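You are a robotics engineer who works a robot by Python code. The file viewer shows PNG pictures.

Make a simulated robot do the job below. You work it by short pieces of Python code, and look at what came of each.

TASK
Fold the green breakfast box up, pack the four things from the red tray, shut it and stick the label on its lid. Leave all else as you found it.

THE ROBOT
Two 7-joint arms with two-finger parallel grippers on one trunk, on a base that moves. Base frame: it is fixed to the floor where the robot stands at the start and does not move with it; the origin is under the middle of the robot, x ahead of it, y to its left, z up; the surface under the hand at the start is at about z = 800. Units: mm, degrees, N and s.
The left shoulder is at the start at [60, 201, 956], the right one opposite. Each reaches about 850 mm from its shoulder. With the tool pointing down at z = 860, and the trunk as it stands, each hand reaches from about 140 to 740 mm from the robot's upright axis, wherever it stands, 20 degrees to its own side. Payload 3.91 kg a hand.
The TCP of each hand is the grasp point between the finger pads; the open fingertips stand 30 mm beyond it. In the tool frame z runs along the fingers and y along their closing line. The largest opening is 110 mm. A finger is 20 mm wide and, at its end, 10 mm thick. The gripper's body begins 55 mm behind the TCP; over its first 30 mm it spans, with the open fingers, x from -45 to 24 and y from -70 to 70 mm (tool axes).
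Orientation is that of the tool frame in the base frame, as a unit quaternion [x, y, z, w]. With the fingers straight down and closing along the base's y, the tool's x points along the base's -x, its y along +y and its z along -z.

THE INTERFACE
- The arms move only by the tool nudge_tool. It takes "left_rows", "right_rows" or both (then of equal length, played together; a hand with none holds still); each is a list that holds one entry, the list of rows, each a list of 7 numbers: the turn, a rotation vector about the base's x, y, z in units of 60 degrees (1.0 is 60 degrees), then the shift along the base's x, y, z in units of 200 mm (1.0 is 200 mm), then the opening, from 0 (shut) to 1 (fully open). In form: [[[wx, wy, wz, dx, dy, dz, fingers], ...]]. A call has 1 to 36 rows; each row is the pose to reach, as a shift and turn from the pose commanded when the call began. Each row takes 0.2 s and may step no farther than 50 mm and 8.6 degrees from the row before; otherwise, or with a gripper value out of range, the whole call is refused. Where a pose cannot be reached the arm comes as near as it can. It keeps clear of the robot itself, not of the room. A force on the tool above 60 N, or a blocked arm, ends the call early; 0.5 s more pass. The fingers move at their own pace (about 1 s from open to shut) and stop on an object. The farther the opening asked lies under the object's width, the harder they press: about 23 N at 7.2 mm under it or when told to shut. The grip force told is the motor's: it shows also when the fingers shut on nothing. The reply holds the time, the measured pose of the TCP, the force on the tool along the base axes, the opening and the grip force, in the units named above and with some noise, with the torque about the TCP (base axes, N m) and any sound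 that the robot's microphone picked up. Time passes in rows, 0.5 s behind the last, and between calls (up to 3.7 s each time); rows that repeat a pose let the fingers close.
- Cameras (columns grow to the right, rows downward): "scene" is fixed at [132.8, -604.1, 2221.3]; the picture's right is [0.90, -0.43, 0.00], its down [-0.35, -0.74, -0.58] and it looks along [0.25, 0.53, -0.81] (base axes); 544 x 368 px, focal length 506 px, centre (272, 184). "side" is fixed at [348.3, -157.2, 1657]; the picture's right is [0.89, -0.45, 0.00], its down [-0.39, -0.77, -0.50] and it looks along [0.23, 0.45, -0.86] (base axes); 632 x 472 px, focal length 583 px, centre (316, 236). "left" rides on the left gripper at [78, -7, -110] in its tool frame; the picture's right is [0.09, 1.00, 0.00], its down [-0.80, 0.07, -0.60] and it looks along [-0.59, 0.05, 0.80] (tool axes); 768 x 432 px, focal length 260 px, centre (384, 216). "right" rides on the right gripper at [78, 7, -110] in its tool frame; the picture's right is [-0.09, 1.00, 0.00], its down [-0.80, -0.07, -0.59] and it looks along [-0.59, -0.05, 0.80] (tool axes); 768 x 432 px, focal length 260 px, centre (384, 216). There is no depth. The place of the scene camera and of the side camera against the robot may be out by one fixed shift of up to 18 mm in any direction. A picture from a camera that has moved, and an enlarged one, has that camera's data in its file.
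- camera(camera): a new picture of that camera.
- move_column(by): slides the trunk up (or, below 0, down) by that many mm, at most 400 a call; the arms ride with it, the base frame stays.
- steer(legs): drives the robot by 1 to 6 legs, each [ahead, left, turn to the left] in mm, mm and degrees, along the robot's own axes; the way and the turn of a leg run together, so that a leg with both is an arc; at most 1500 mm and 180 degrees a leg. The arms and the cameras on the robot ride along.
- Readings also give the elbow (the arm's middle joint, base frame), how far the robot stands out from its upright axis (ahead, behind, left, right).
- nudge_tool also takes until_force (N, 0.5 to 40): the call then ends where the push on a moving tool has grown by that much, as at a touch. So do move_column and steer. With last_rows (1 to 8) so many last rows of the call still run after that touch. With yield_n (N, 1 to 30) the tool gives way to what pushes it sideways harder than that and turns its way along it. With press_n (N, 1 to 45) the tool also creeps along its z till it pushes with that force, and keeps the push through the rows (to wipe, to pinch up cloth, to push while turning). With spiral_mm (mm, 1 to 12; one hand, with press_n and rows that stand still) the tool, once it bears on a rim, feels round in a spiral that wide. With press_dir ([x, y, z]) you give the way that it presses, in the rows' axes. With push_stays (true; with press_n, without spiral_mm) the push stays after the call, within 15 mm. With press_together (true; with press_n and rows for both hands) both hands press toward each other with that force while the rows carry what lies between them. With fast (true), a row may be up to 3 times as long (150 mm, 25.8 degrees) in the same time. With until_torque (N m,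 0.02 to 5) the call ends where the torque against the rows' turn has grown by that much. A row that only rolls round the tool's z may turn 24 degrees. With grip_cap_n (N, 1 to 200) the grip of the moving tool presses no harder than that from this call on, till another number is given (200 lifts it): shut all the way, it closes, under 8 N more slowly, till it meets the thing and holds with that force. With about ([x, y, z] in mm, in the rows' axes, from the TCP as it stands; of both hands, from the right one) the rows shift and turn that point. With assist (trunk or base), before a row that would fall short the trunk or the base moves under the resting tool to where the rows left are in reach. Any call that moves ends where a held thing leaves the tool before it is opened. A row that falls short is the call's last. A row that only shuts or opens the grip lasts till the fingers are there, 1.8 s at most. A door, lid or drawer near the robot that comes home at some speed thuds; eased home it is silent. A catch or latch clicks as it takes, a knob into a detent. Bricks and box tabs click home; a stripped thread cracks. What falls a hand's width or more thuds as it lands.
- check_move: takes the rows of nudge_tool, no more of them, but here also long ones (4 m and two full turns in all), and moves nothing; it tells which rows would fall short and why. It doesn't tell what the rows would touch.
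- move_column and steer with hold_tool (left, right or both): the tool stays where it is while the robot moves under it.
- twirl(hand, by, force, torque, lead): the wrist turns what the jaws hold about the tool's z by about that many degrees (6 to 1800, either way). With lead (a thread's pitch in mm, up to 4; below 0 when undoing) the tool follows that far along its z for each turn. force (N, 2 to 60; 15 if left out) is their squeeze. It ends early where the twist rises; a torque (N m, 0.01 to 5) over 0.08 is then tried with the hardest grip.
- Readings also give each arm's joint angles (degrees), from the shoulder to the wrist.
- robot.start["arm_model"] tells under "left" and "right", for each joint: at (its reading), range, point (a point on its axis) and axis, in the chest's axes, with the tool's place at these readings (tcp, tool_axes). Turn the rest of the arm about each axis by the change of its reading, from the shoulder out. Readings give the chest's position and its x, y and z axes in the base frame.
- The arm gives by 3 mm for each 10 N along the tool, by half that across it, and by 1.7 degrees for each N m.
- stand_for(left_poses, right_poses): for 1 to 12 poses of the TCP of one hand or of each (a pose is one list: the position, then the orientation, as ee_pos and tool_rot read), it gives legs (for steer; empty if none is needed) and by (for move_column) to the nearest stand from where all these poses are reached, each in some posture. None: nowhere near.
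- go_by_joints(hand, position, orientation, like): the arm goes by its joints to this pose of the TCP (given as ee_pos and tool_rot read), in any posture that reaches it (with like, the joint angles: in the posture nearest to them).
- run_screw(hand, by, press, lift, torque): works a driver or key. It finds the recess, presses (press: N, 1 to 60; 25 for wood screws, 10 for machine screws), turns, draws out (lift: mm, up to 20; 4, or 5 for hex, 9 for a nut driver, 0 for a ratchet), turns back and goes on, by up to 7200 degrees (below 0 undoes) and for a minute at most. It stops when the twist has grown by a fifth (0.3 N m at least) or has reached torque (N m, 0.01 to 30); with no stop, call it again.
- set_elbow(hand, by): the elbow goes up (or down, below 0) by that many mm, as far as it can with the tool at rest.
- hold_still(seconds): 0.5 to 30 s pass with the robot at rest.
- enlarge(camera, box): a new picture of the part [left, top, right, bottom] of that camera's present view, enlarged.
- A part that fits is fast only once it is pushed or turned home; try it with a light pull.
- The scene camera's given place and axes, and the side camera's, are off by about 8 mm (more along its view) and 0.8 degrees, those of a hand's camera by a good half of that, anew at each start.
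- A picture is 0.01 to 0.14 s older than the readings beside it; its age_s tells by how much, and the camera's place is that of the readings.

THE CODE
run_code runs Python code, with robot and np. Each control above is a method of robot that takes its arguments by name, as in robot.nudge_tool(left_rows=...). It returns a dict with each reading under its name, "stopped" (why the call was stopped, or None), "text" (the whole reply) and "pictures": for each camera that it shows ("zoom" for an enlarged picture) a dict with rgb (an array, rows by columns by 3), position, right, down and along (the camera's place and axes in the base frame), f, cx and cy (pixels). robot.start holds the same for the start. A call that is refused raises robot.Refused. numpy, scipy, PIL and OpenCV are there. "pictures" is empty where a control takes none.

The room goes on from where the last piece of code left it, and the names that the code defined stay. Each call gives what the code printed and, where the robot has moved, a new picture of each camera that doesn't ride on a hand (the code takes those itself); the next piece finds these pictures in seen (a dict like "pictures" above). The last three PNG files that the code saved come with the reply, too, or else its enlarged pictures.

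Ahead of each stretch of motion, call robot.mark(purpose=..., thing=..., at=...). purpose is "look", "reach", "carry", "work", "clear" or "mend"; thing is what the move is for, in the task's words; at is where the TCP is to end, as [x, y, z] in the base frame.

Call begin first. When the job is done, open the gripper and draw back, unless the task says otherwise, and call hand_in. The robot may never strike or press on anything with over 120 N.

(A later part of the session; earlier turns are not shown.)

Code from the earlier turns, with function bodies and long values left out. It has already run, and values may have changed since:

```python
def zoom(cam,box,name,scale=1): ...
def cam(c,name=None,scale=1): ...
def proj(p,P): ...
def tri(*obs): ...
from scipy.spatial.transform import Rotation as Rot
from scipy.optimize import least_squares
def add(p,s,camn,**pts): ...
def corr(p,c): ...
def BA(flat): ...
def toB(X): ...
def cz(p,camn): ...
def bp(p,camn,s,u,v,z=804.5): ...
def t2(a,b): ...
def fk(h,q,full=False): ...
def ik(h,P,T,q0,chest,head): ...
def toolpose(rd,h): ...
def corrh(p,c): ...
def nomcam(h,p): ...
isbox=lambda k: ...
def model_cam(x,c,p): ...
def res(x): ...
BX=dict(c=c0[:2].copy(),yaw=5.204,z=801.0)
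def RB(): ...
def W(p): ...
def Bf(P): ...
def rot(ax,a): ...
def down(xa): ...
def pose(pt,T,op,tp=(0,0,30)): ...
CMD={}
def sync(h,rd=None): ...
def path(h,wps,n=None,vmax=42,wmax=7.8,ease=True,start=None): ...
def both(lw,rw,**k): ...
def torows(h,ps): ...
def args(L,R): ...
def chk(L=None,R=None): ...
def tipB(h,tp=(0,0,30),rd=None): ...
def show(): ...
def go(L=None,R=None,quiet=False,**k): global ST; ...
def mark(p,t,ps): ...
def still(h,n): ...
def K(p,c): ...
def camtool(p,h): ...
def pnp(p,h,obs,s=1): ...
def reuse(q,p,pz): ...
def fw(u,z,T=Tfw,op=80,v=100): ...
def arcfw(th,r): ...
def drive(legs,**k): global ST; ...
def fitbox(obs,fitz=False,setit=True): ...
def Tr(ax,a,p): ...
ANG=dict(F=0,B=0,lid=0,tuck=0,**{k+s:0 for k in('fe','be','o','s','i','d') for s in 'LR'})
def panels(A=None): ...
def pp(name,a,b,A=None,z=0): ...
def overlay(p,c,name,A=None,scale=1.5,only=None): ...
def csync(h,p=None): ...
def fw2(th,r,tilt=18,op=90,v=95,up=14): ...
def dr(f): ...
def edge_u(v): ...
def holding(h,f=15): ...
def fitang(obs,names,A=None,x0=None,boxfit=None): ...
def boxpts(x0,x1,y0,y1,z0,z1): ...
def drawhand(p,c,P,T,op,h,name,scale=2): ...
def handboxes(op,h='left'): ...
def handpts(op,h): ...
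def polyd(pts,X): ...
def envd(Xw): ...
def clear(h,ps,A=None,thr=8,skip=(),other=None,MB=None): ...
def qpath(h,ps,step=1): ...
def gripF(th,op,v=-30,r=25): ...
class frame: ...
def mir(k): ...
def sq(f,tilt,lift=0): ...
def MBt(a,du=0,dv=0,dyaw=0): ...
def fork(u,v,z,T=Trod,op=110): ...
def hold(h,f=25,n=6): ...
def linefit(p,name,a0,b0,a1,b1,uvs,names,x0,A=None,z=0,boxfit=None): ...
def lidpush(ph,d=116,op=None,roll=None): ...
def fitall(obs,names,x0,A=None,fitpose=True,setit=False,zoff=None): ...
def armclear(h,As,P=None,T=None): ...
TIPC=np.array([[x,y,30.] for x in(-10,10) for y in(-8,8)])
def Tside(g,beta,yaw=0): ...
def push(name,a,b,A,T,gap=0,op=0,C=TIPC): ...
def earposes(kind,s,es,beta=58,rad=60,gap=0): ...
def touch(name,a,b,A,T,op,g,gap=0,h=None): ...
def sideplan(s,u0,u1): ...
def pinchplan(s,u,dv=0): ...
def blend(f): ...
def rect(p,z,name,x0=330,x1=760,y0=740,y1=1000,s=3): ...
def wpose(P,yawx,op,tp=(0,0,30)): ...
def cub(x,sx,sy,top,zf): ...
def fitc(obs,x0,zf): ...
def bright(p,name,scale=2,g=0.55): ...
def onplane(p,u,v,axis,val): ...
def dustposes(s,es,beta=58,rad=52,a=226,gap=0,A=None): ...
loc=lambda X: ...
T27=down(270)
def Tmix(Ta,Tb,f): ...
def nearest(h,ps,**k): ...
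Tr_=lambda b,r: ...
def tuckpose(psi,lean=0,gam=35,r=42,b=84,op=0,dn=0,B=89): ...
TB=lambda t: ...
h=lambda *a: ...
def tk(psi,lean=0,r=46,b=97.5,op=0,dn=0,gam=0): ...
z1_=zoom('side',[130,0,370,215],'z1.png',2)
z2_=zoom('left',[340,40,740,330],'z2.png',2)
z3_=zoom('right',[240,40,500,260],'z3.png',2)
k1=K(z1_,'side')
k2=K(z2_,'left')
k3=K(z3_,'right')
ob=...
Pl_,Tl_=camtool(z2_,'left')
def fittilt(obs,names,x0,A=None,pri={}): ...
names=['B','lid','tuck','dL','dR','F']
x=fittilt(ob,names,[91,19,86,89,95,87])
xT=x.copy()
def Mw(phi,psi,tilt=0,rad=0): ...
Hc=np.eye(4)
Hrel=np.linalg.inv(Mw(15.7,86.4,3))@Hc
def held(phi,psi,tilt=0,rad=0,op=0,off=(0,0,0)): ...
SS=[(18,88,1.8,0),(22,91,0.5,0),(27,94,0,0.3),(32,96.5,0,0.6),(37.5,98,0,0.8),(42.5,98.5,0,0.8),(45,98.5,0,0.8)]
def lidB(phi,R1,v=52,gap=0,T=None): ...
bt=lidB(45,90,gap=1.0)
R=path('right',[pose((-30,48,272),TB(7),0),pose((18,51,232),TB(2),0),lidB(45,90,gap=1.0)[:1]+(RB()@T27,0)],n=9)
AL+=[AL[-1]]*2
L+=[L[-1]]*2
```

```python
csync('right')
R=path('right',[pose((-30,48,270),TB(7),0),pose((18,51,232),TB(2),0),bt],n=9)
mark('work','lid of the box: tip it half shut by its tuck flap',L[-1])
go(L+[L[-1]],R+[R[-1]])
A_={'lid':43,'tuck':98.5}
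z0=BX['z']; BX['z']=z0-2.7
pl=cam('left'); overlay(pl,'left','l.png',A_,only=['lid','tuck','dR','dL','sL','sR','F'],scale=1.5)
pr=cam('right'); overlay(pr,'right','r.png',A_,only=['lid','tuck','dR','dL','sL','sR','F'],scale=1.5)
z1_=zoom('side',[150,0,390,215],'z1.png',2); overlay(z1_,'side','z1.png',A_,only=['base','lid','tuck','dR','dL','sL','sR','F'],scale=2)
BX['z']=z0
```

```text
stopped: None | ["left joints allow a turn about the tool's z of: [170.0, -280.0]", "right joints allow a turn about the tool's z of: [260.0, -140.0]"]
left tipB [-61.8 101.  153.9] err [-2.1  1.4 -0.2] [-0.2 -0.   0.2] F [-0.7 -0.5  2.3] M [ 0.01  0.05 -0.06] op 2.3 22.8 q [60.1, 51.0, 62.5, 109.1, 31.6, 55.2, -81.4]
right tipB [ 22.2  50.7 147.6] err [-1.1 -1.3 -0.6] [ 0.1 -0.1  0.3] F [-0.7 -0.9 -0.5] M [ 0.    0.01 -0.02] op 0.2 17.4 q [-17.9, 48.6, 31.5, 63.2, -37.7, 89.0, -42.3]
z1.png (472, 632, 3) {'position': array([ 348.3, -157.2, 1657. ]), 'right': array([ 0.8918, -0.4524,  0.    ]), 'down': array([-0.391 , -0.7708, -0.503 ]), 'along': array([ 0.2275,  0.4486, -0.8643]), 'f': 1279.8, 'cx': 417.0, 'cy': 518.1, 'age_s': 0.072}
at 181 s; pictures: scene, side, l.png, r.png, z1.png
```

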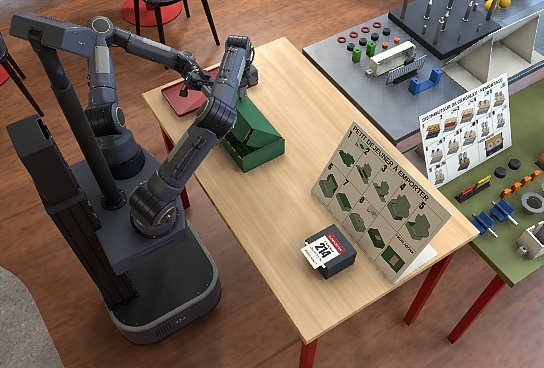

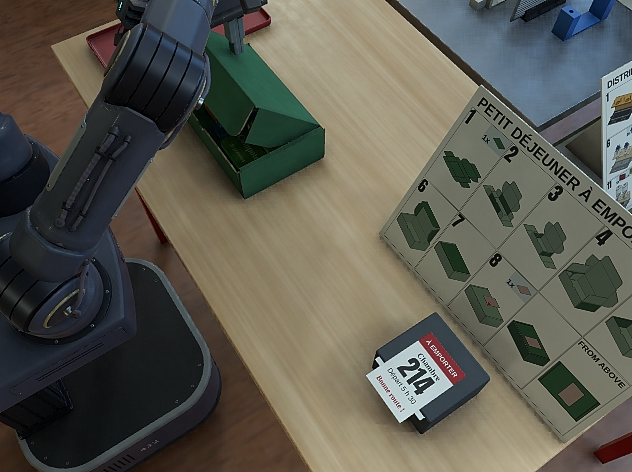

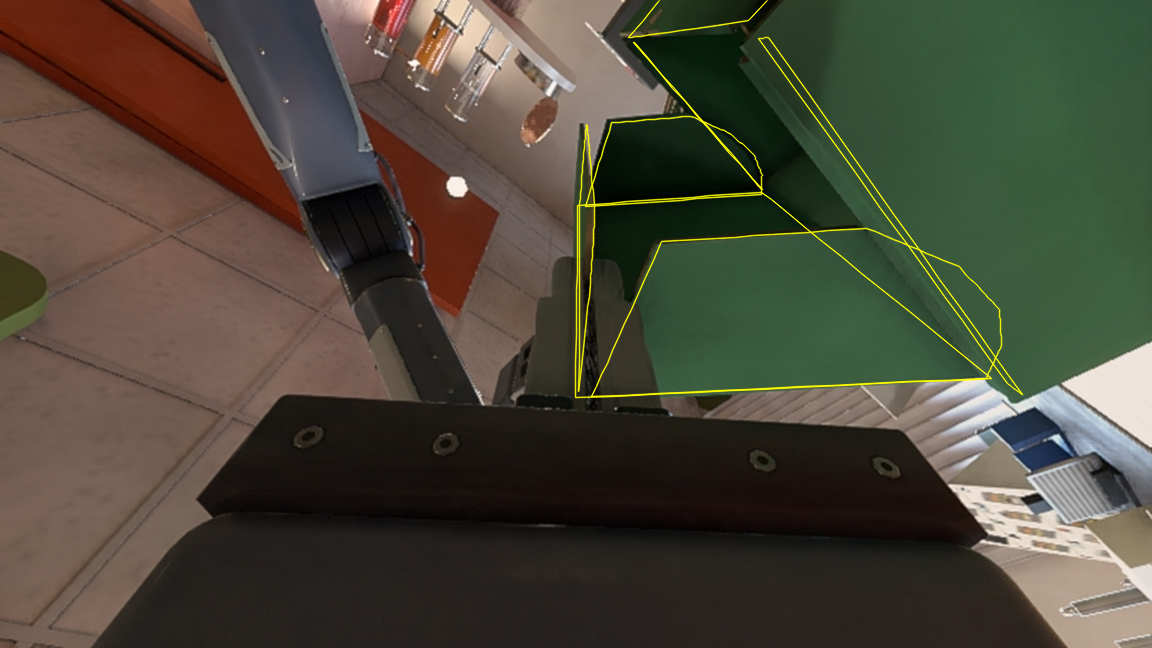

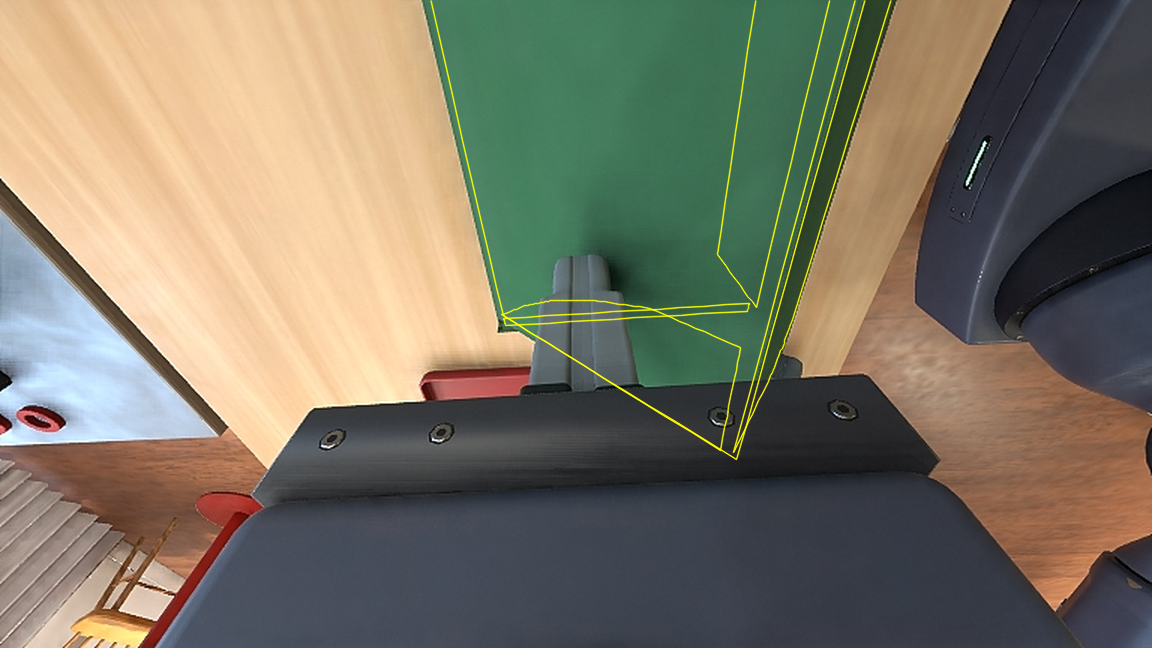

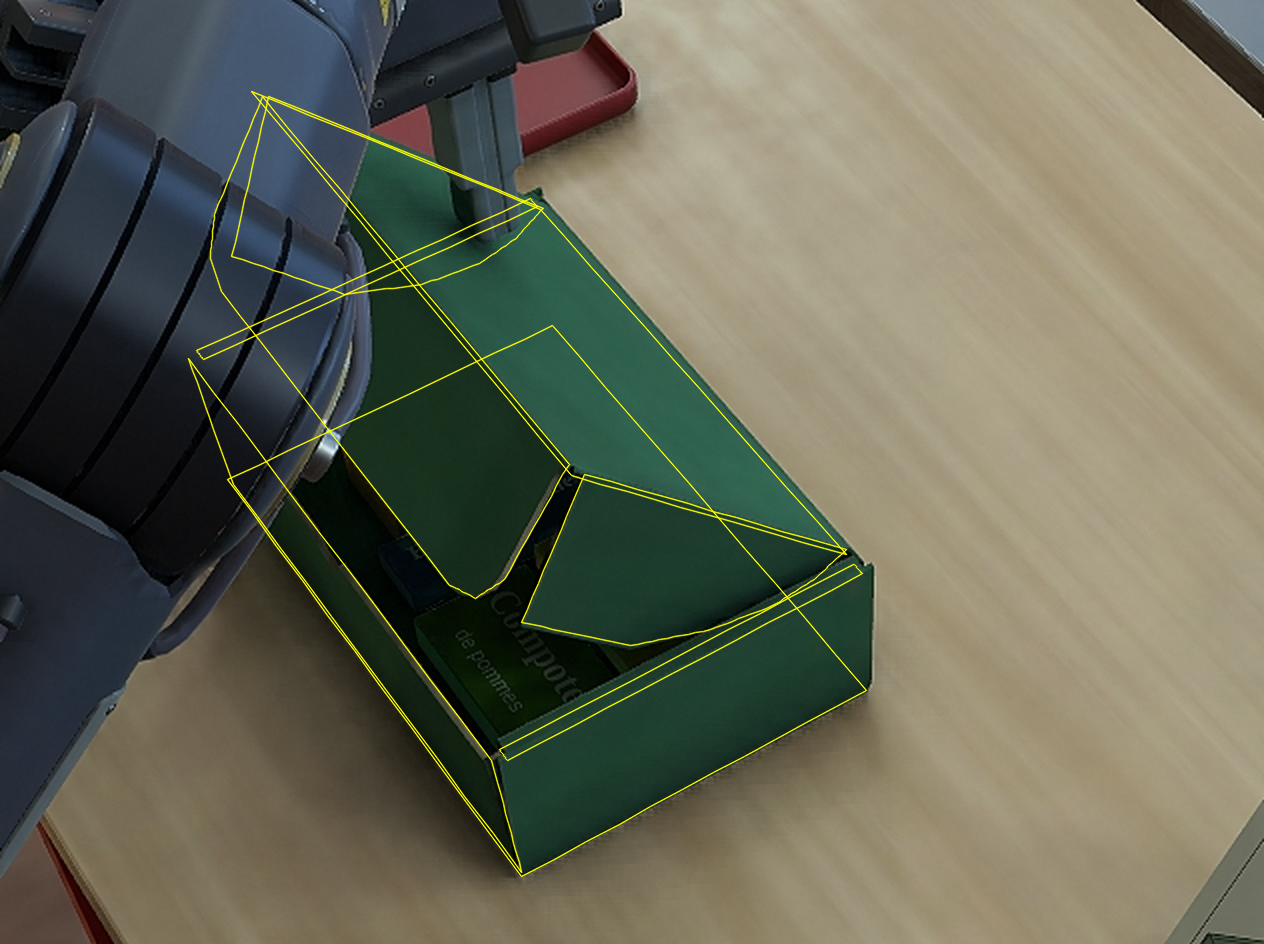

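```python
def TA(xdir,lead):
    a=np.radians(xdir); l=np.radians(lead); ex=np.array([-np.sin(a),0,np.cos(a)]); ez=np.array([-np.cos(a),0,-np.sin(a)]); z=-np.cos(l)*np.array([0,1.,0])+np.sin(l)*ez
    return np.array([ex,np.cross(z,ex),z]).T
def tuckA(phi,psi,r,T,v=55,gap=0):
    p=push('tuck',326.7+r,v,{'lid':phi-2,'tuck':psi},T,gap); return (p[0]-[0,0,2.7],p[1],p[2])
back=[(93,0),(85,0),(77,0),(69,22),(63,22),(60,22)]
L=[held(45,p,0,0.3,o) for p,o in back]; AL=[{'lid':43,'tuck':p} for p,o in back]; R=[CMD['right']]*6
ex_=[held(45,60,op=22,off=(0,12,0)),held(45,60,op=22,off=(0,28,-2))]
L+=ex_; AL+=[{'lid':43,'tuck':56}]*2; R+=[CMD['right']]*2
e1=tuckA(47,54,50,TA(108,8),v=126,gap=14); e2=tuckA(49,54,51,TA(112,17),v=92,gap=12); e3=tuckA(51,55,52,TA(116,22),v=58,gap=5)
ent=path('left',[e1,e2,e3],n=5,start=L[-1]); ent=[(p,t,0) for p,t,o in ent]
phs=[46,47.5,49,50,51]; L+=ent; AL+=[{'lid':p-2,'tuck':55} for p in phs]
R1f=lambda ph: float(np.interp(ph,[45,55,60,70,92],[90,76,73,74,80]))
R+=[lidB(p,R1f(p),gap=0) for p in phs]
PU=[(52.5,62,52,119,0),(54,71,53,123,-.5),(55.5,80,54,127,-1),(57,89,55,131,-1.5),(58.5,97,55,134,-2),(60,102.5,55,136,-2.3),(61,104.5,55,137,-2.5)]
L+=[tuckA(p,s,r,TA(xd,22),gap=g) for p,s,r,xd,g in PU]; R+=[lidB(p,R1f(p),gap=g*.5) for p,s,r,xd,g in PU]; AL+=[{'lid':p-2,'tuck':s} for p,s,r,xd,g in PU]
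PV=[(63.5,105,52,137,-2.5),(66,105,48,137,-2.5),(68.5,105,43,137,-2.5)]
L3=[tuckA(p,s,r,TA(xd,22),gap=g) for p,s,r,xd,g in PV]; R3=[lidB(p,R1f(p),gap=-1.5) for p,s,r,xd,g in PV]; A3=[{'lid':p-2,'tuck':s} for p,s,r,xd,g in PV]
nearest('left',L[8:13],A=AL[8:13],thr=20,other=R[8:13]); nearest('left',L[13:]+L3,A=AL[13:]+A3,thr=20,other=R[13:]+R3); nearest('right',R+R3,A=AL+A3,thr=25,skip=('lid',))
q=[CMD['left']]+L; print(max(np.degrees(Rot.from_matrix(b[1]@a[1].T).magnitude()) for a,b in zip(q,q[1:])),max(np.linalg.norm(b[0]-a[0]) for a,b in zip(q,q[1:])))
for a,b,A in zip(L+L3,R+R3,AL+A3): print(Bf(a[0]+a[1]@[0,0,30]).round(0),a[2],Bf(b[0]+b[1]@[0,0,30]).round(1),A,pp('tuck',398.5,0,A,-2.6).round(0))
qpath('left',L+L3,4)
print(robot.check_move(**args(L+L3,R+R3))['text'])
```

```text
left near: {'tip+/tuck': (0.6, 4), 'tip-/tuck': (9.7, 4), 'fin+/tuck': (6.1, 4), 'fin-/tuck': (18.9, 4)}
left near: {'tip+/tuck': (0.0, 0), 'tip-/tuck': (3.2, 9), 'fin+/tuck': (0.2, 6), 'fin-/tuck': (10.7, 9), 'car+/tuck': (15.0, 9), 'tip+/F': (4.3, 9), 'fin+/F': (8.3, 9), 'tip-/F': (11.2, 9), 'fin-/F': (20.0, 9), 'car+/F': (18.8, 9), 'car+/dL': (19.4, 9)}
right near: {}
8.000000000000009 26.69483765860815
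[-64. 100. 157.] 0 [ 23.2  52.  148.2] {'lid': 43, 'tuck': 93} [-83.   0. 141.]
[-68. 100. 162.] 0 [ 23.2  52.  148.2] {'lid': 43, 'tuck': 85} [-89.   0. 149.]
[-72. 100. 167.] 0 [ 23.2  52.  148.2] {'lid': 43, 'tuck': 77} [-95.   0. 157.]
[-75. 100. 172.] 22 [ 23.2  52.  148.2] {'lid': 43, 'tuck': 69} [-100.    0.  166.]
[-76. 100. 177.] 22 [ 23.2  52.  148.2] {'lid': 43, 'tuck': 63} [-102.    0.  173.]
[-77. 100. 179.] 22 [ 23.2  52.  148.2] {'lid': 43, 'tuck': 60} [-103.    0.  176.]
[-77. 112. 179.] 22 [ 23.2  52.  148.2] {'lid': 43, 'tuck': 56} [-104.    0.  181.]
[-78. 128. 181.] 22 [ 23.2  52.  148.2] {'lid': 43, 'tuck': 56} [-104.    0.  181.]
[-86. 128. 195.] 0 [ 22.2  52.  145.4] {'lid': 44, 'tuck': 55} [-106.    0.  179.]
[-92. 123. 200.] 0 [ 22.   52.  142.3] {'lid': 45.5, 'tuck': 55} [-109.    0.  174.]
[-96.  97. 195.] 0 [ 21.8  52.  139.3] {'lid': 47, 'tuck': 55} [-111.    0.  169.]
[-98.  74. 186.] 0 [ 21.8  52.  137.2] {'lid': 48, 'tuck': 55} [-113.    0.  166.]
[-99.  58. 179.] 0 [ 21.8  52.  135.2] {'lid': 49, 'tuck': 55} [-114.    0.  163.]
[-99.  55. 162.] 0.0 [ 21.9  52.  132.2] {'lid': 50.5, 'tuck': 62} [-114.    0.  149.]
[-99.  55. 148.] 0.0 [ 22.   52.  129.1] {'lid': 52, 'tuck': 71} [-110.    0.  134.]
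[-97.  55. 136.] 0.0 [ 21.8  52.  126.2] {'lid': 53.5, 'tuck': 80} [-104.    0.  121.]
[-94.  55. 124.] 0.0 [ 21.1  52.  123.8] {'lid': 55, 'tuck': 89} [-96.   0. 109.]
[-89.  55. 115.] 0.0 [ 20.5  52.  121.4] {'lid': 56.5, 'tuck': 97} [-88.   0.  99.]
[-86.  55. 108.] 0.0 [ 20.1  52.  119. ] {'lid': 58, 'tuck': 102.5} [-82.   0.  92.]
[-84.  55. 104.] 0.0 [ 19.2  52.  117.8] {'lid': 59, 'tuck': 104.5} [-80.   0.  88.]
[-85.  55. 100.] 0.0 [ 17.1  52.  114.7] {'lid': 61.5, 'tuck': 105} [-80.   0.  81.]
[-85.  55.  97.] 0.0 [ 15.2  52.  111.7] {'lid': 64, 'tuck': 105} [-80.   0.  74.]
[-85.  55.  94.] 0.0 [ 13.5  52.  108.6] {'lid': 66.5, 'tuck': 105} [-79.   0.  67.]
([59.0, 44.0, 58.0, 111.0, 40.0, 59.0, -57.0], np.float64(0.0))
([62.0, 40.0, 57.0, 110.0, 41.0, 66.0, -48.0], np.float64(0.0))
([62.0, 20.0, 65.0, 122.0, 47.0, 48.0, -50.0], np.float64(0.0))
([61.0, 33.0, 67.0, 129.0, 48.0, 29.0, -71.0], np.float64(0.0))
([62.0, 46.0, 67.0, 130.0, 44.0, 19.0, -86.0], np.float64(0.0))
every row is in reach
at 181 s; pictures: scene, side
```

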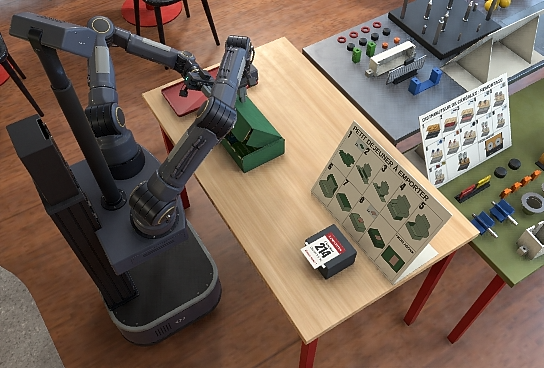

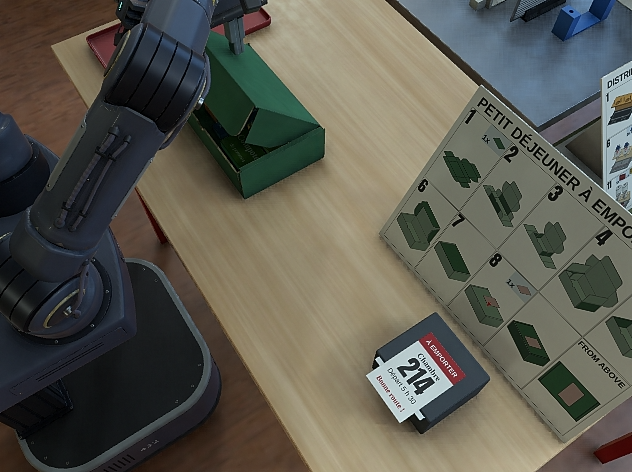

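```python
LA,RA=L,R
mark('reach','outer face of the tuck flap',LA[12])
go(LA[:13],RA[:13])
def look(A_,sc=1.5):
    global pl,pr,z1_
    z0=BX['z']; BX['z']=z0-2.7
    try:
        pl=cam('left'); overlay(pl,'left','l.png',A_,only=['lid','tuck','dR','dL','sL','sR','F'],scale=sc)
        pr=cam('right'); overlay(pr,'right','r.png',A_,only=['lid','tuck','sL','sR','F'],scale=sc)
        z1_=robot.enlarge(camera='side',box=[150,0,390,215])['pictures']['zoom']; overlay(z1_,'side','z1.png',A_,only=['base','lid','tuck','dR','sR','F'],scale=2)
    finally: BX['z']=z0
look({'lid':49,'tuck':55})
```

```text
stopped: None | ["left joints allow a turn about the tool's z of: [220.0, -230.0]", "right joints allow a turn about the tool's z of: [260.0, -140.0]"]
left tipB [-100.    59.4  179.7] err [-0.7  1.4  0.8] [-0.   0.  -0.1] F [-0.7 -0.5 -0.3] M [0.   0.03 0.  ] op 0.0 18.4 q [59.4, 20.4, 66.6, 123.7, 47.3, 41.7, -50.8]
right tipB [ 21.3  51.6 134.7] err [-0.4 -0.5 -0.5] [ 0.2 -0.   0.4] F [ 1.  -0.5  3.7] M [0.01 0.03 0.01] op 0.2 17.6 q [-17.3, 48.7, 31.3, 65.3, -37.8, 86.9, -41.7]
at 184 s; pictures: scene, side, l.png, r.png, z1.png
```

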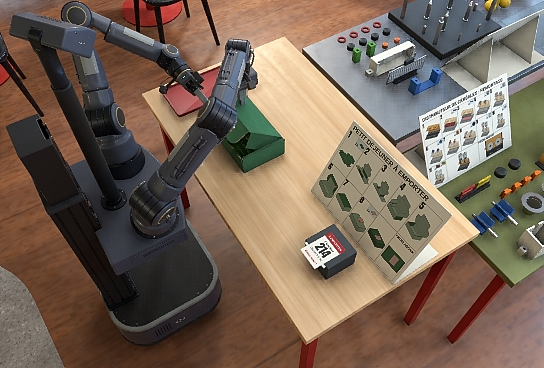

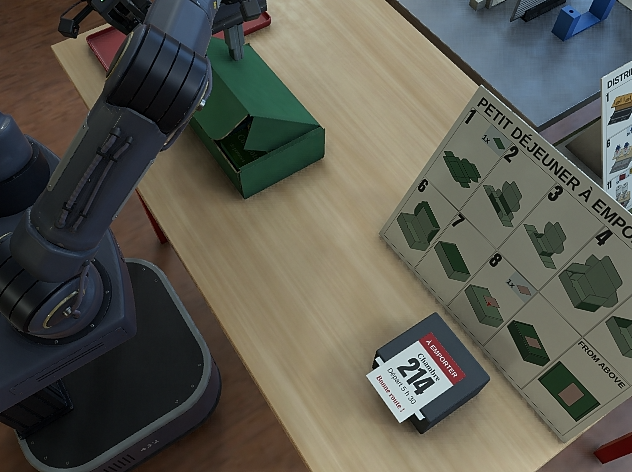

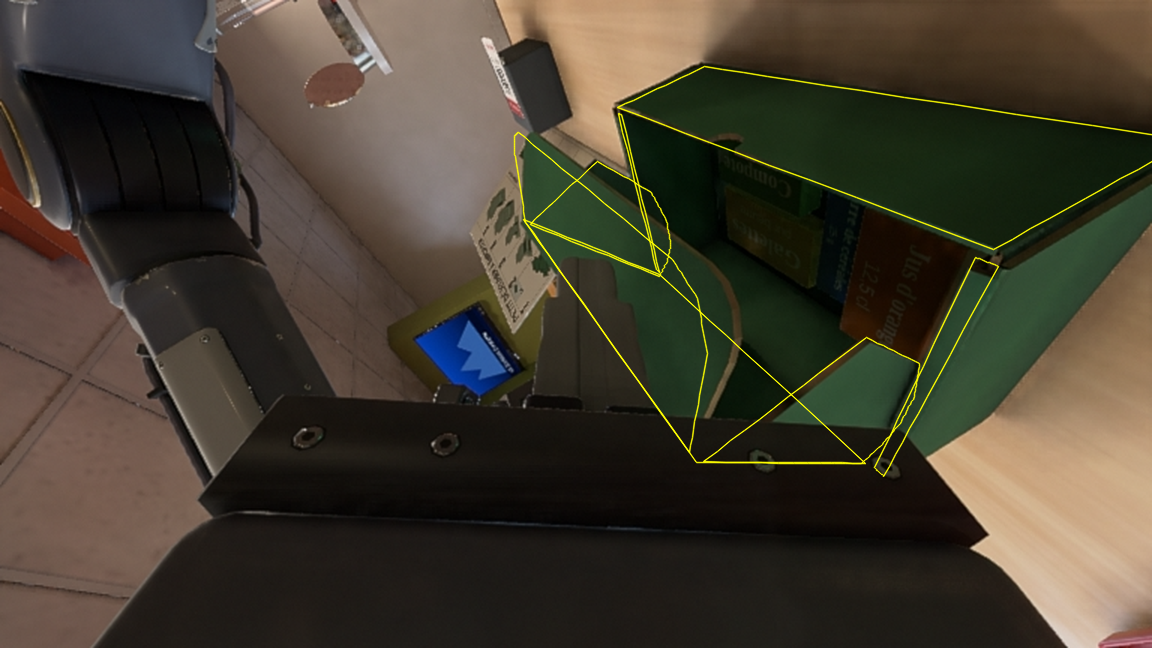

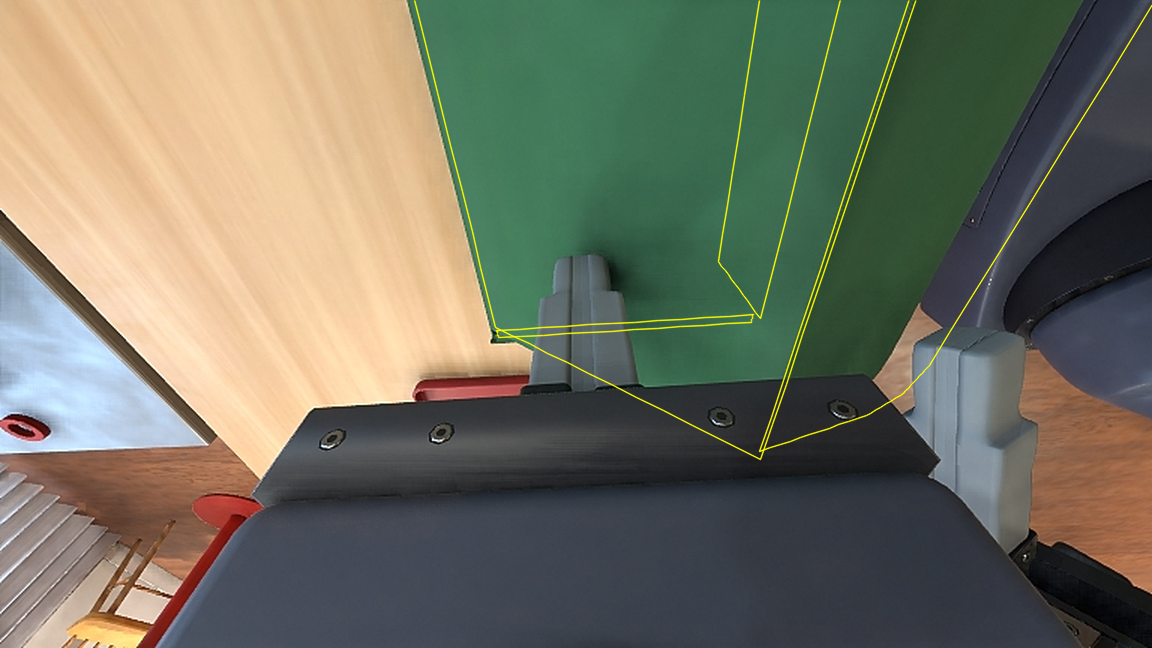

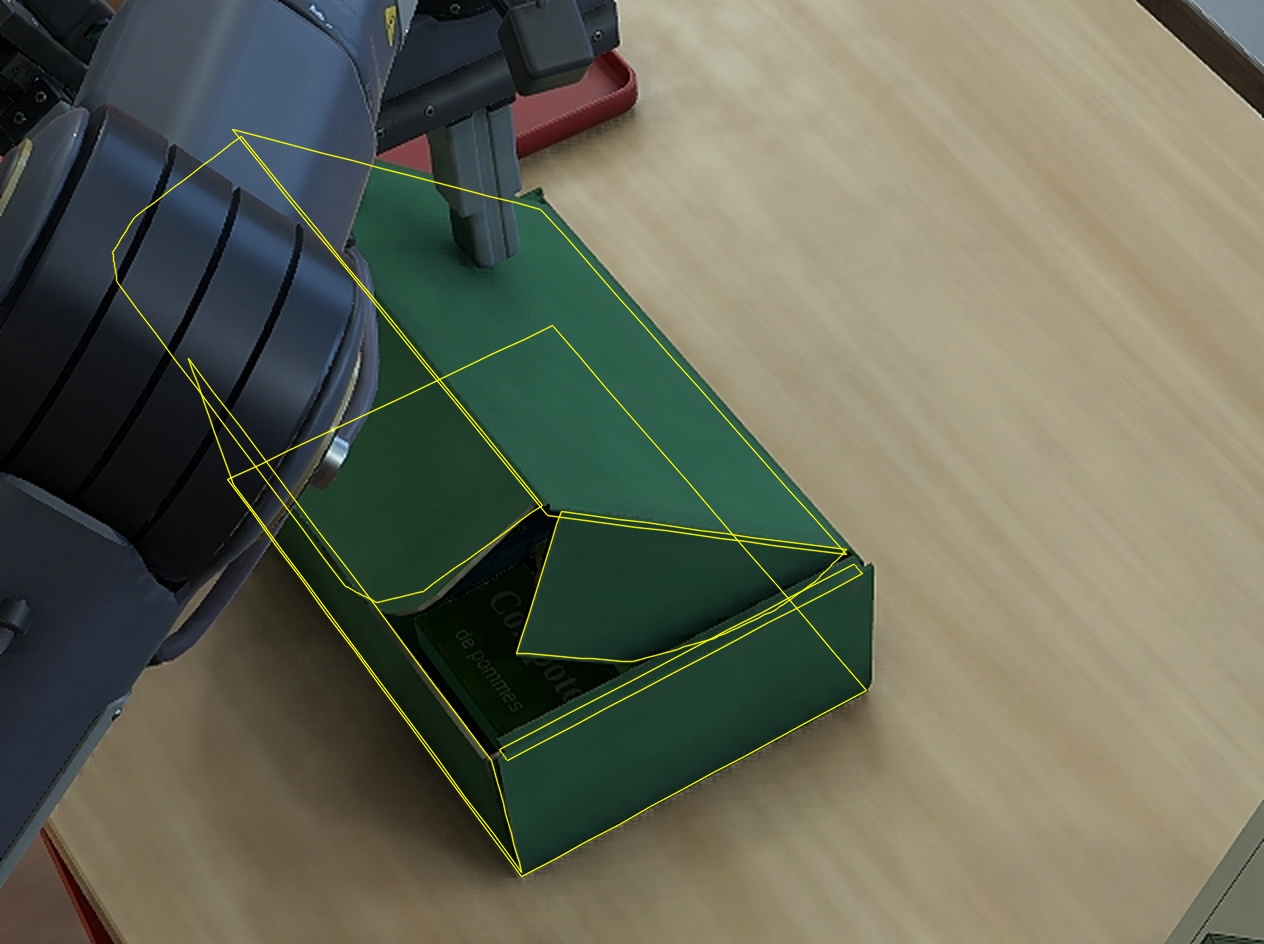

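```python
PU=[(52.5,66,51,119,0),(54,74,52,123,-.5),(56,83,53,127,-1),(58,91,54,131,-1.5),(60,98,54,134,-2),(61.5,102,54,136,-2.3),(62.5,103,53,137,-2.3)]
L=[tuckA(p,s,r,TA(xd,22),gap=g) for p,s,r,xd,g in PU]; R=[lidB(p,R1f(p),gap=g*.5) for p,s,r,xd,g in PU]
mark('work','tuck flap: guide it behind the front wall while the lid closes',L[-1])
go(L+[L[-1]]*2,R+[R[-1]]*2)
look({'lid':60.5,'tuck':103})
```

```text
stopped: None | ['left_mean force: [-2.62, -0.88, 0.91]', 'right_mean force: [2.3, 0.3, 0.9]', "left joints allow a turn about the tool's z of: [190.0, -280.0]", "right joints allow a turn about the tool's z of: [260.0, -140.0]"]
left tipB [-87.5  56.2 102.3] err [-1.4  1.2 -0.3] [-0.  -0.2 -0.2] F [-2.6  0.2  0.9] M [ 0.    0.01 -0.05] op 0.0 18.5 q [62.5, 46.7, 67.7, 130.3, 43.0, 18.3, -85.5]
right tipB [ 18.1  53.  115.2] err [-0.1  1.  -1. ] [-0.  -0.3  0.3] F [ 1.8 -1.1  1.2] M [ 0.01 -0.08 -0.03] op 0.2 17.2 q [-15.9, 49.3, 32.1, 68.6, -39.2, 83.9, -40.0]
at 186 s; pictures: scene, side, l.png, r.png, z1.png
```

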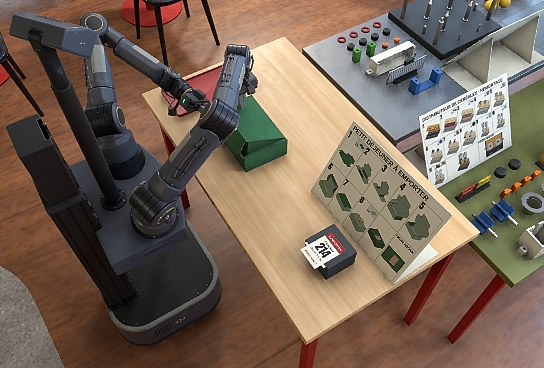

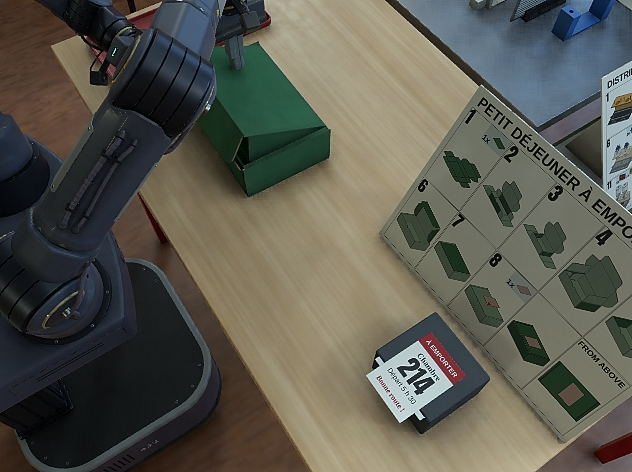

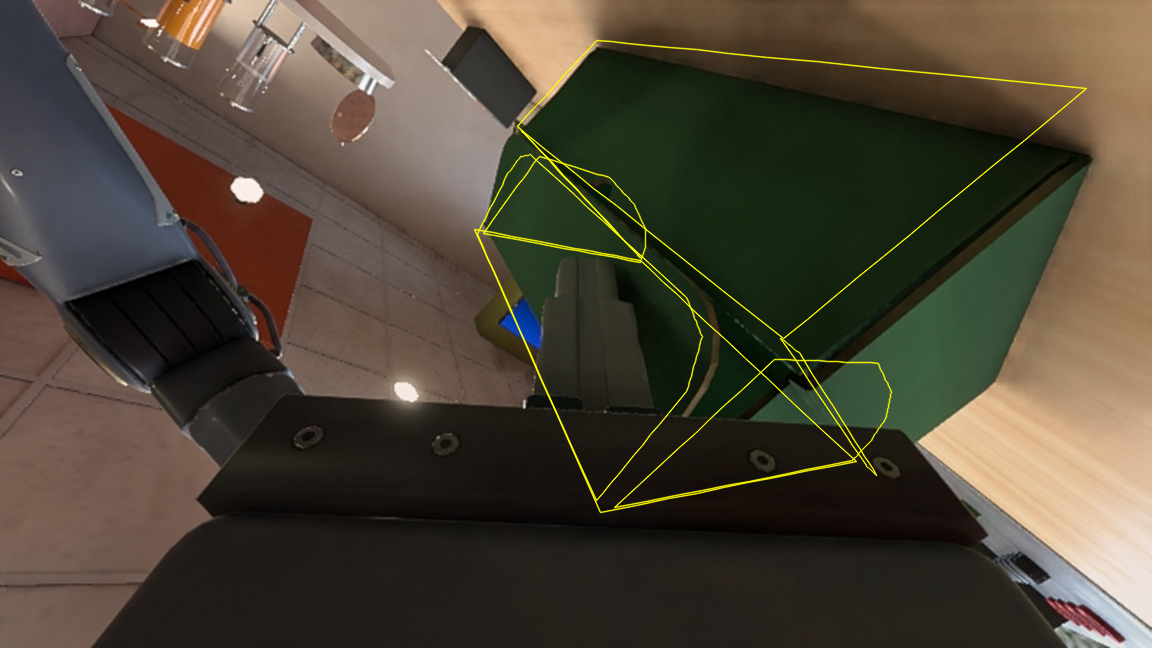

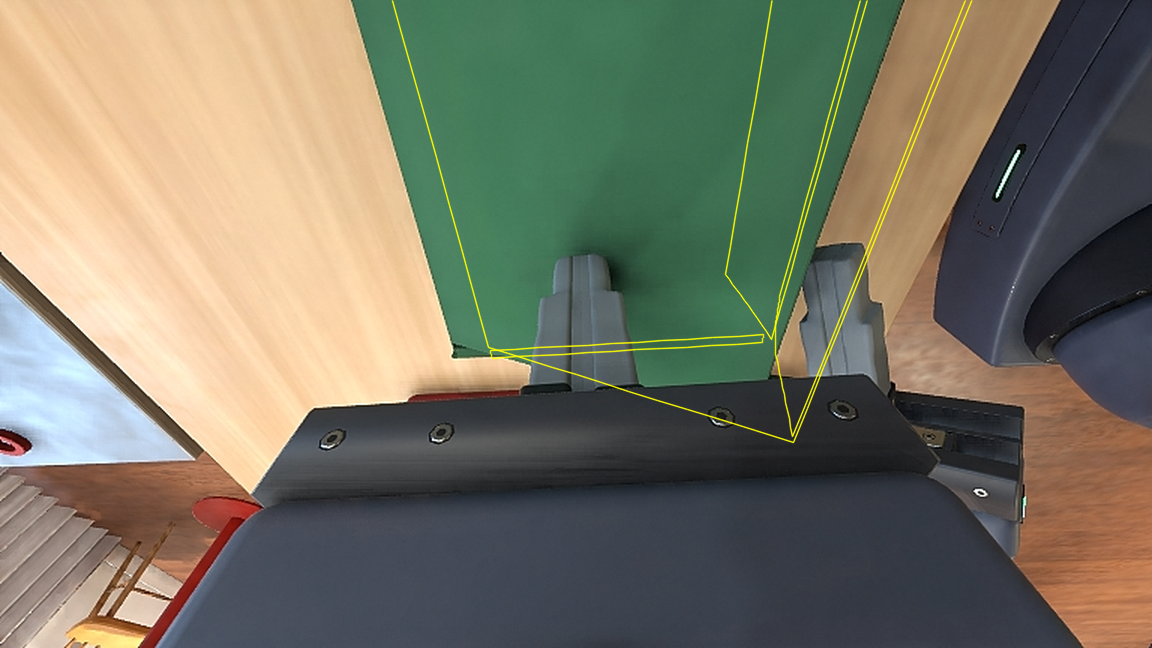

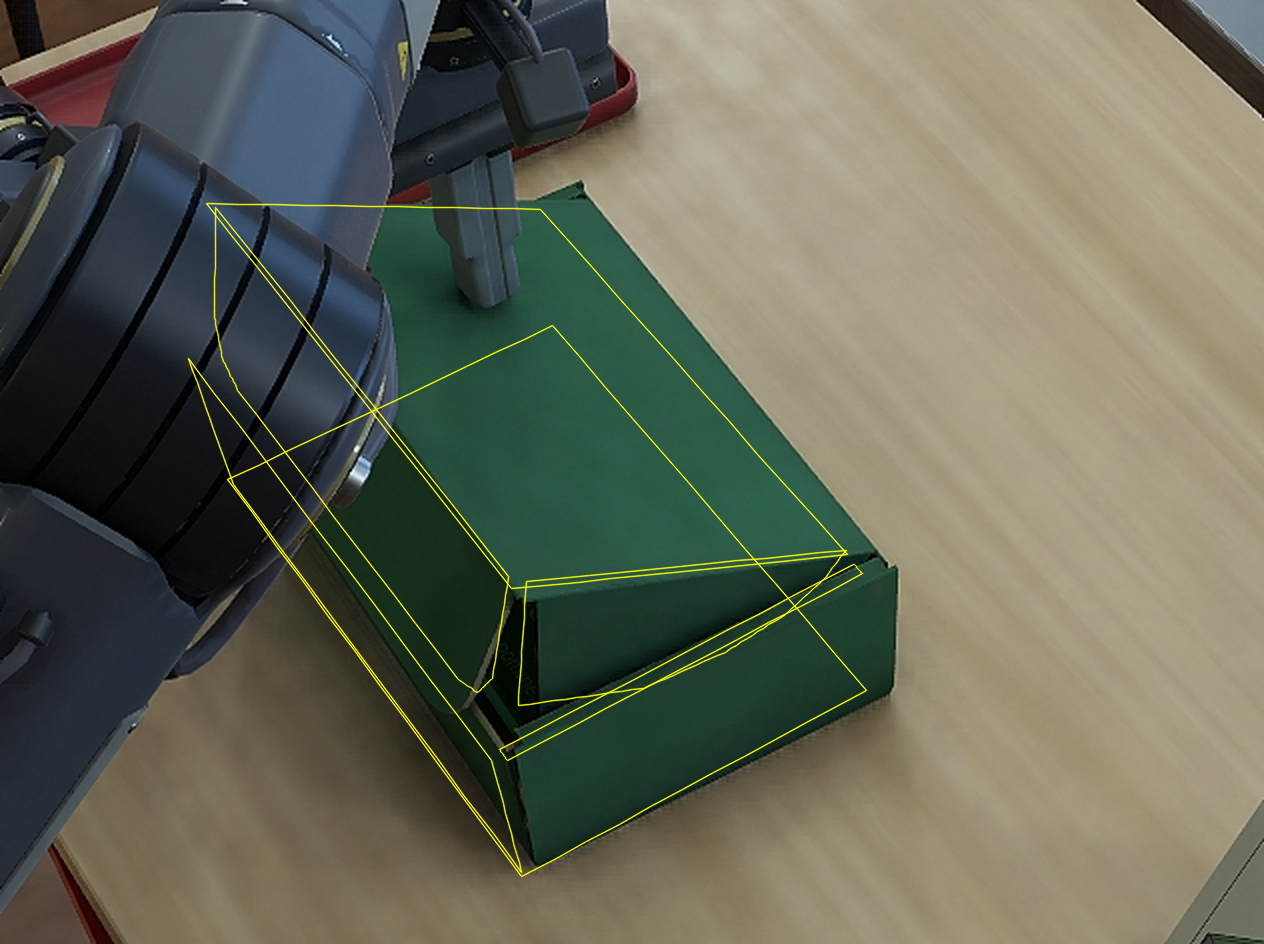

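```python
z1_=zoom('side',[200,30,350,205],'z1.png',2); bright(z1_,'z1.png',2,.6)
z2_=zoom('left',[290,10,760,300],'z2.png',2); bright(z2_,'z2.png',2,.5)
z3_=zoom('scene',[200,80,300,180],'z3.png',2); bright(z3_,'z3.png',2,.7)
```

```text
z1.png (472, 632, 3) {'position': array([ 348.3, -157.2, 1657. ]), 'right': array([ 0.8918, -0.4524,  0.    ]), 'down': array([-0.391 , -0.7708, -0.503 ]), 'along': array([ 0.2275,  0.4486, -0.8643]), 'f': 1572.3, 'cx': 426.6, 'cy': 555.6, 'age_s': 0.074}
z2.png (432, 768, 3) {'position': array([340.4, 708.3, 888.9]), 'right': array([ 0.5612,  0.4534, -0.6924]), 'down': array([0.3464, 0.631 , 0.6941]), 'along': array([ 0.7516, -0.6294,  0.1971]), 'f': 387.1, 'cx': 196.0, 'cy': 306.9, 'age_s': 0.032}
z3.png (368, 544, 3) {'position': array([ 132.8, -604.1, 2221.3]), 'right': array([ 0.9044, -0.4267,  0.    ]), 'down': array([-0.3473, -0.7362, -0.5808]), 'along': array([ 0.2478,  0.5253, -0.8141]), 'f': 1860.4, 'cx': 353.0, 'cy': 382.7, 'age_s': 0.104}
at 186 s; pictures: z1.png, z2.png, z3.png
```

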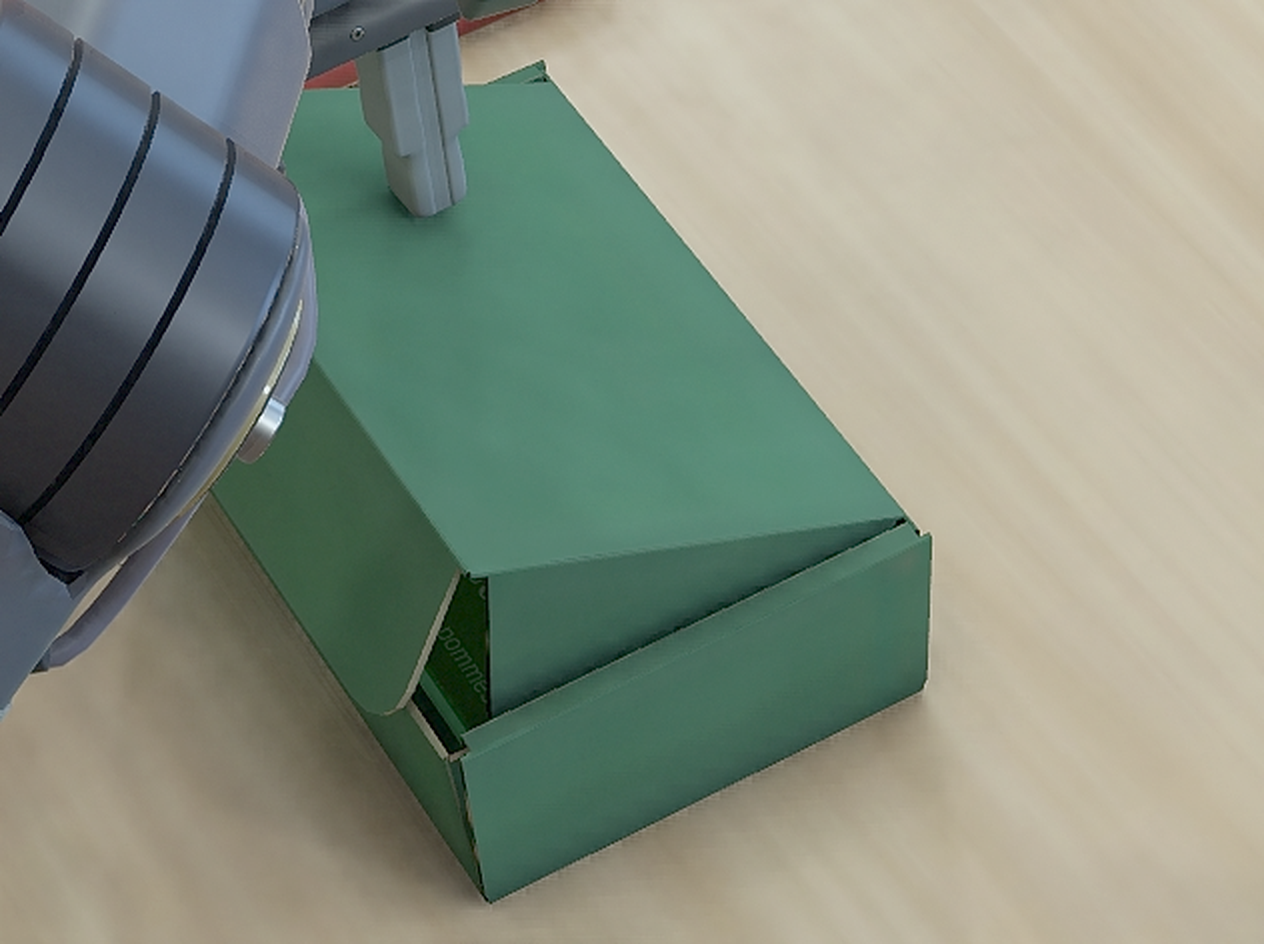

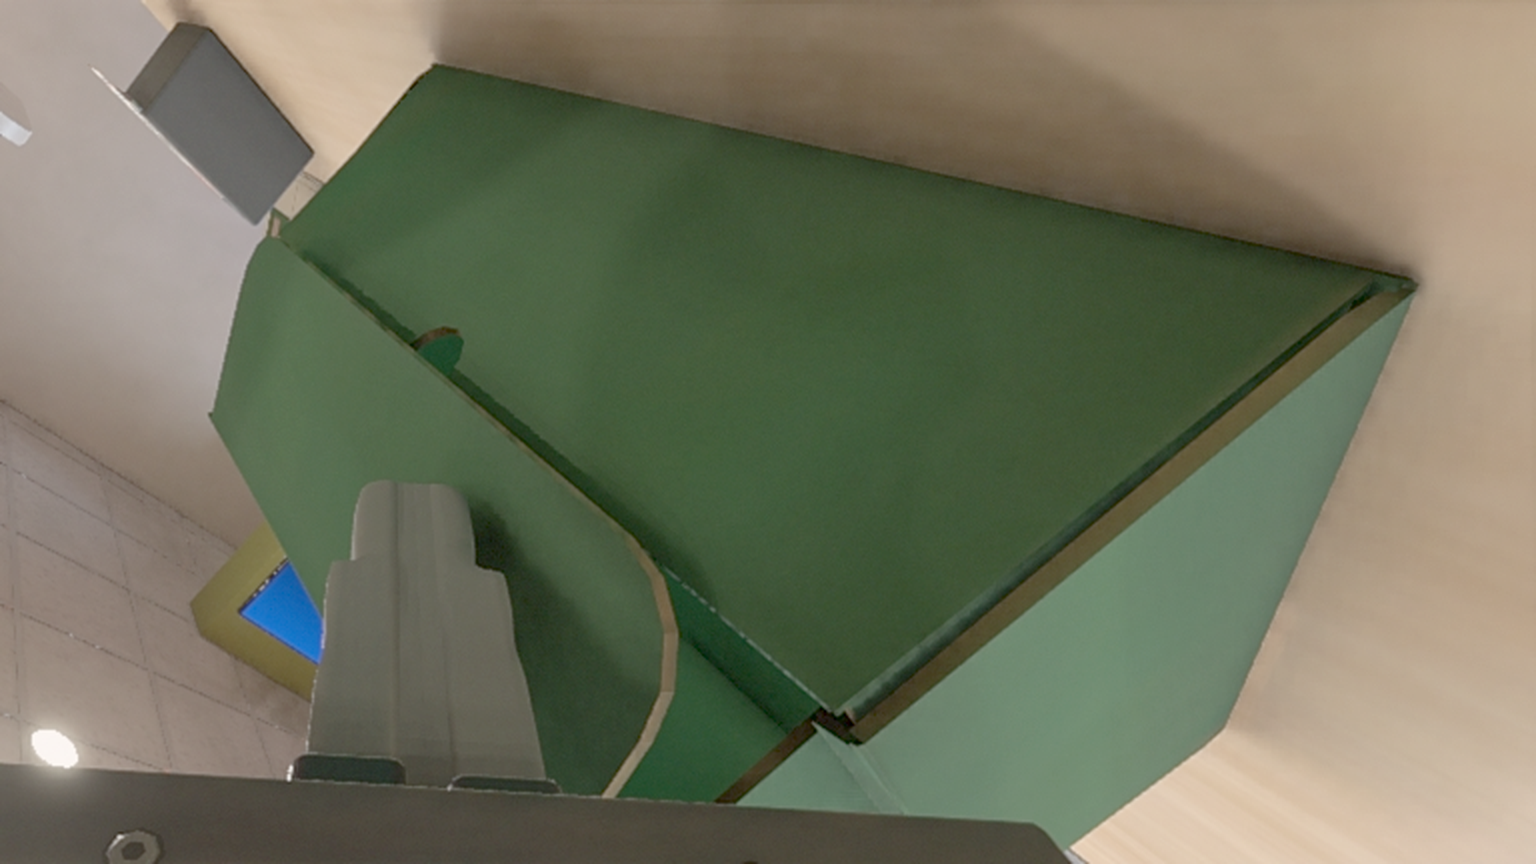

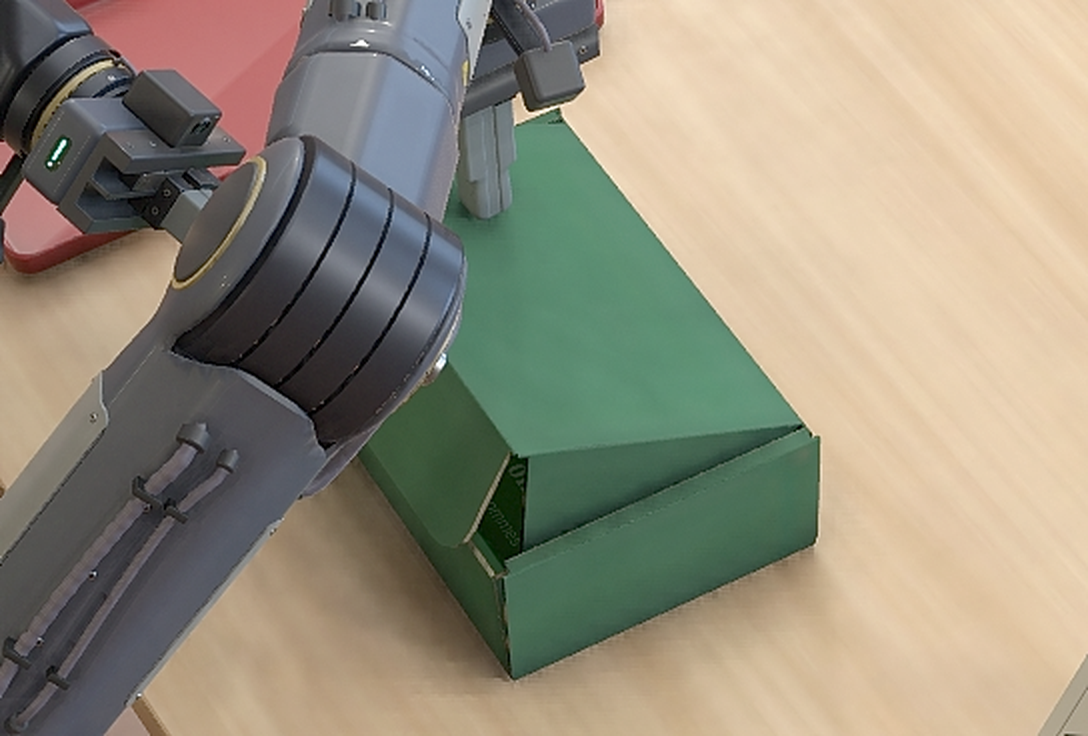

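```python
k1=K(z1_,'side');k2=K(z2_,'left');k3=K(z3_,'scene'); kr=K(pr,'right')
ob=[(k1,'lid',326.7,-118,*h(469,575),-1.3),(k1,'F',-161.7,-125.3,*h(450,758),-1.3),(k1,'lid',164.3,-118,*h(903,518),-2.6),(k1,'lid',164.3,118,*h(551,82),-2.6),(k1,'base',-85,-129.3,*h(489,903),-2.6),(k1,'base',85,-129.3,*h(924,689),-2.6),
(k1,'oR',85,-206.5,*h(931,535),-2.6),(k1,'oL',85,206.5,*h(543,61),-2.6),(k1,'tuck',398.5,-90,*h(368,711),-2.6),(k1,'tuck',378,-112,*h(410,696),-1.3),
(k2,'base',-85,-129.3,*h(433,64),-2.6),(k2,'base',-85,129.3,*h(1418,285),-2.6),(k2,'base',85,129.3,*h(1226,729),-2.6),(k2,'F',-161.7,125.3,*h(834,713),-2.6),(k2,'lid',326.7,-118,*h(209,415),-2.6),(k2,'tuck',398.5,90,*h(652,563),-1.3),(k2,'tuck',398.5,-90,*h(268,238),-1.3),
(k3,'lid',326.7,-118,*h(514,457),-1.3),(k3,'base',-85,-129.3,*h(513,680),-2.6),(k3,'base',85,-129.3,*h(817,542),-2.6),(kr,'oL',85,206.5,453/1.5,358/1.5,-2.6)]
names=['B','lid','tuck','F']
x=fittilt(ob,names,[92,65,86,87])
A_=dict(zip(names,x[4:])); print('tip',pp('tuck',398.5,0,A_,-2.6).round(1),pp('tuck',398.5,0,A_,0).round(1),'wall top',pp('F',-161.7,0,A_,0).round(1),pp('F',-161.7,0,A_,-2.6).round(1))
with frame(c=x[:2],yaw=x[2]):
    print('A tip',tipB('left').round(1),'B tip',tipB('right').round(1))
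    for nm,hh,pn_ in(('A','left','tuck'),('B','right','lid')):
        P_,T_,_=CMD[hh]; M=panels(A_)[pn_][0]
        print(nm,[(np.linalg.inv(M)@np.r_[Bf(P_+T_@c)+[0,0,2.7*(nm=='A')],1])[:3].round(1).tolist() for c in TIPC])
```

```text
pose [562.3 550.5   4.9] tilt 0.6 {'B': 93.0, 'lid': 63.0, 'tuck': 89.6, 'F': 88.6} res [-1.4, 0.7, 1.7, 0.9, -0.3, -0.0, 0.8, -1.9, 0.5, 4.0, 3.2, 2.9, 1.3, 3.1, 3.5, -0.2, -3.8, -9.2, 1.4, -2.1, 4.3, -1.3, 5.3, -1.7, -4.7, 1.1, 6.3, -4.1, -1.1, 1.1, -6.3, -8.9, 11.8, 4.1, 0.3, 0.5, 0.5, 3.2, 1.4, 2.6, -3.4, -2.2]
tip [-99.5   0.   80. ] [-97.1   0.   78.9] wall top [-84.6   0.   76.4] [-87.2   0.   76.3]
A tip [-105.4   54.6  102.3] B tip [  0.2  57.  115.2]
A [[365.5, 50.6, -20.7], [370.3, 57.1, -7.0], [384.4, 49.8, -27.1], [389.3, 56.4, -13.3]]
B [[245.3, 66.4, -6.1], [259.9, 65.6, 0.4], [244.3, 46.5, -6.5], [258.9, 45.6, -0.0]]
at 186 s; pictures: none, as the robot has not moved
```

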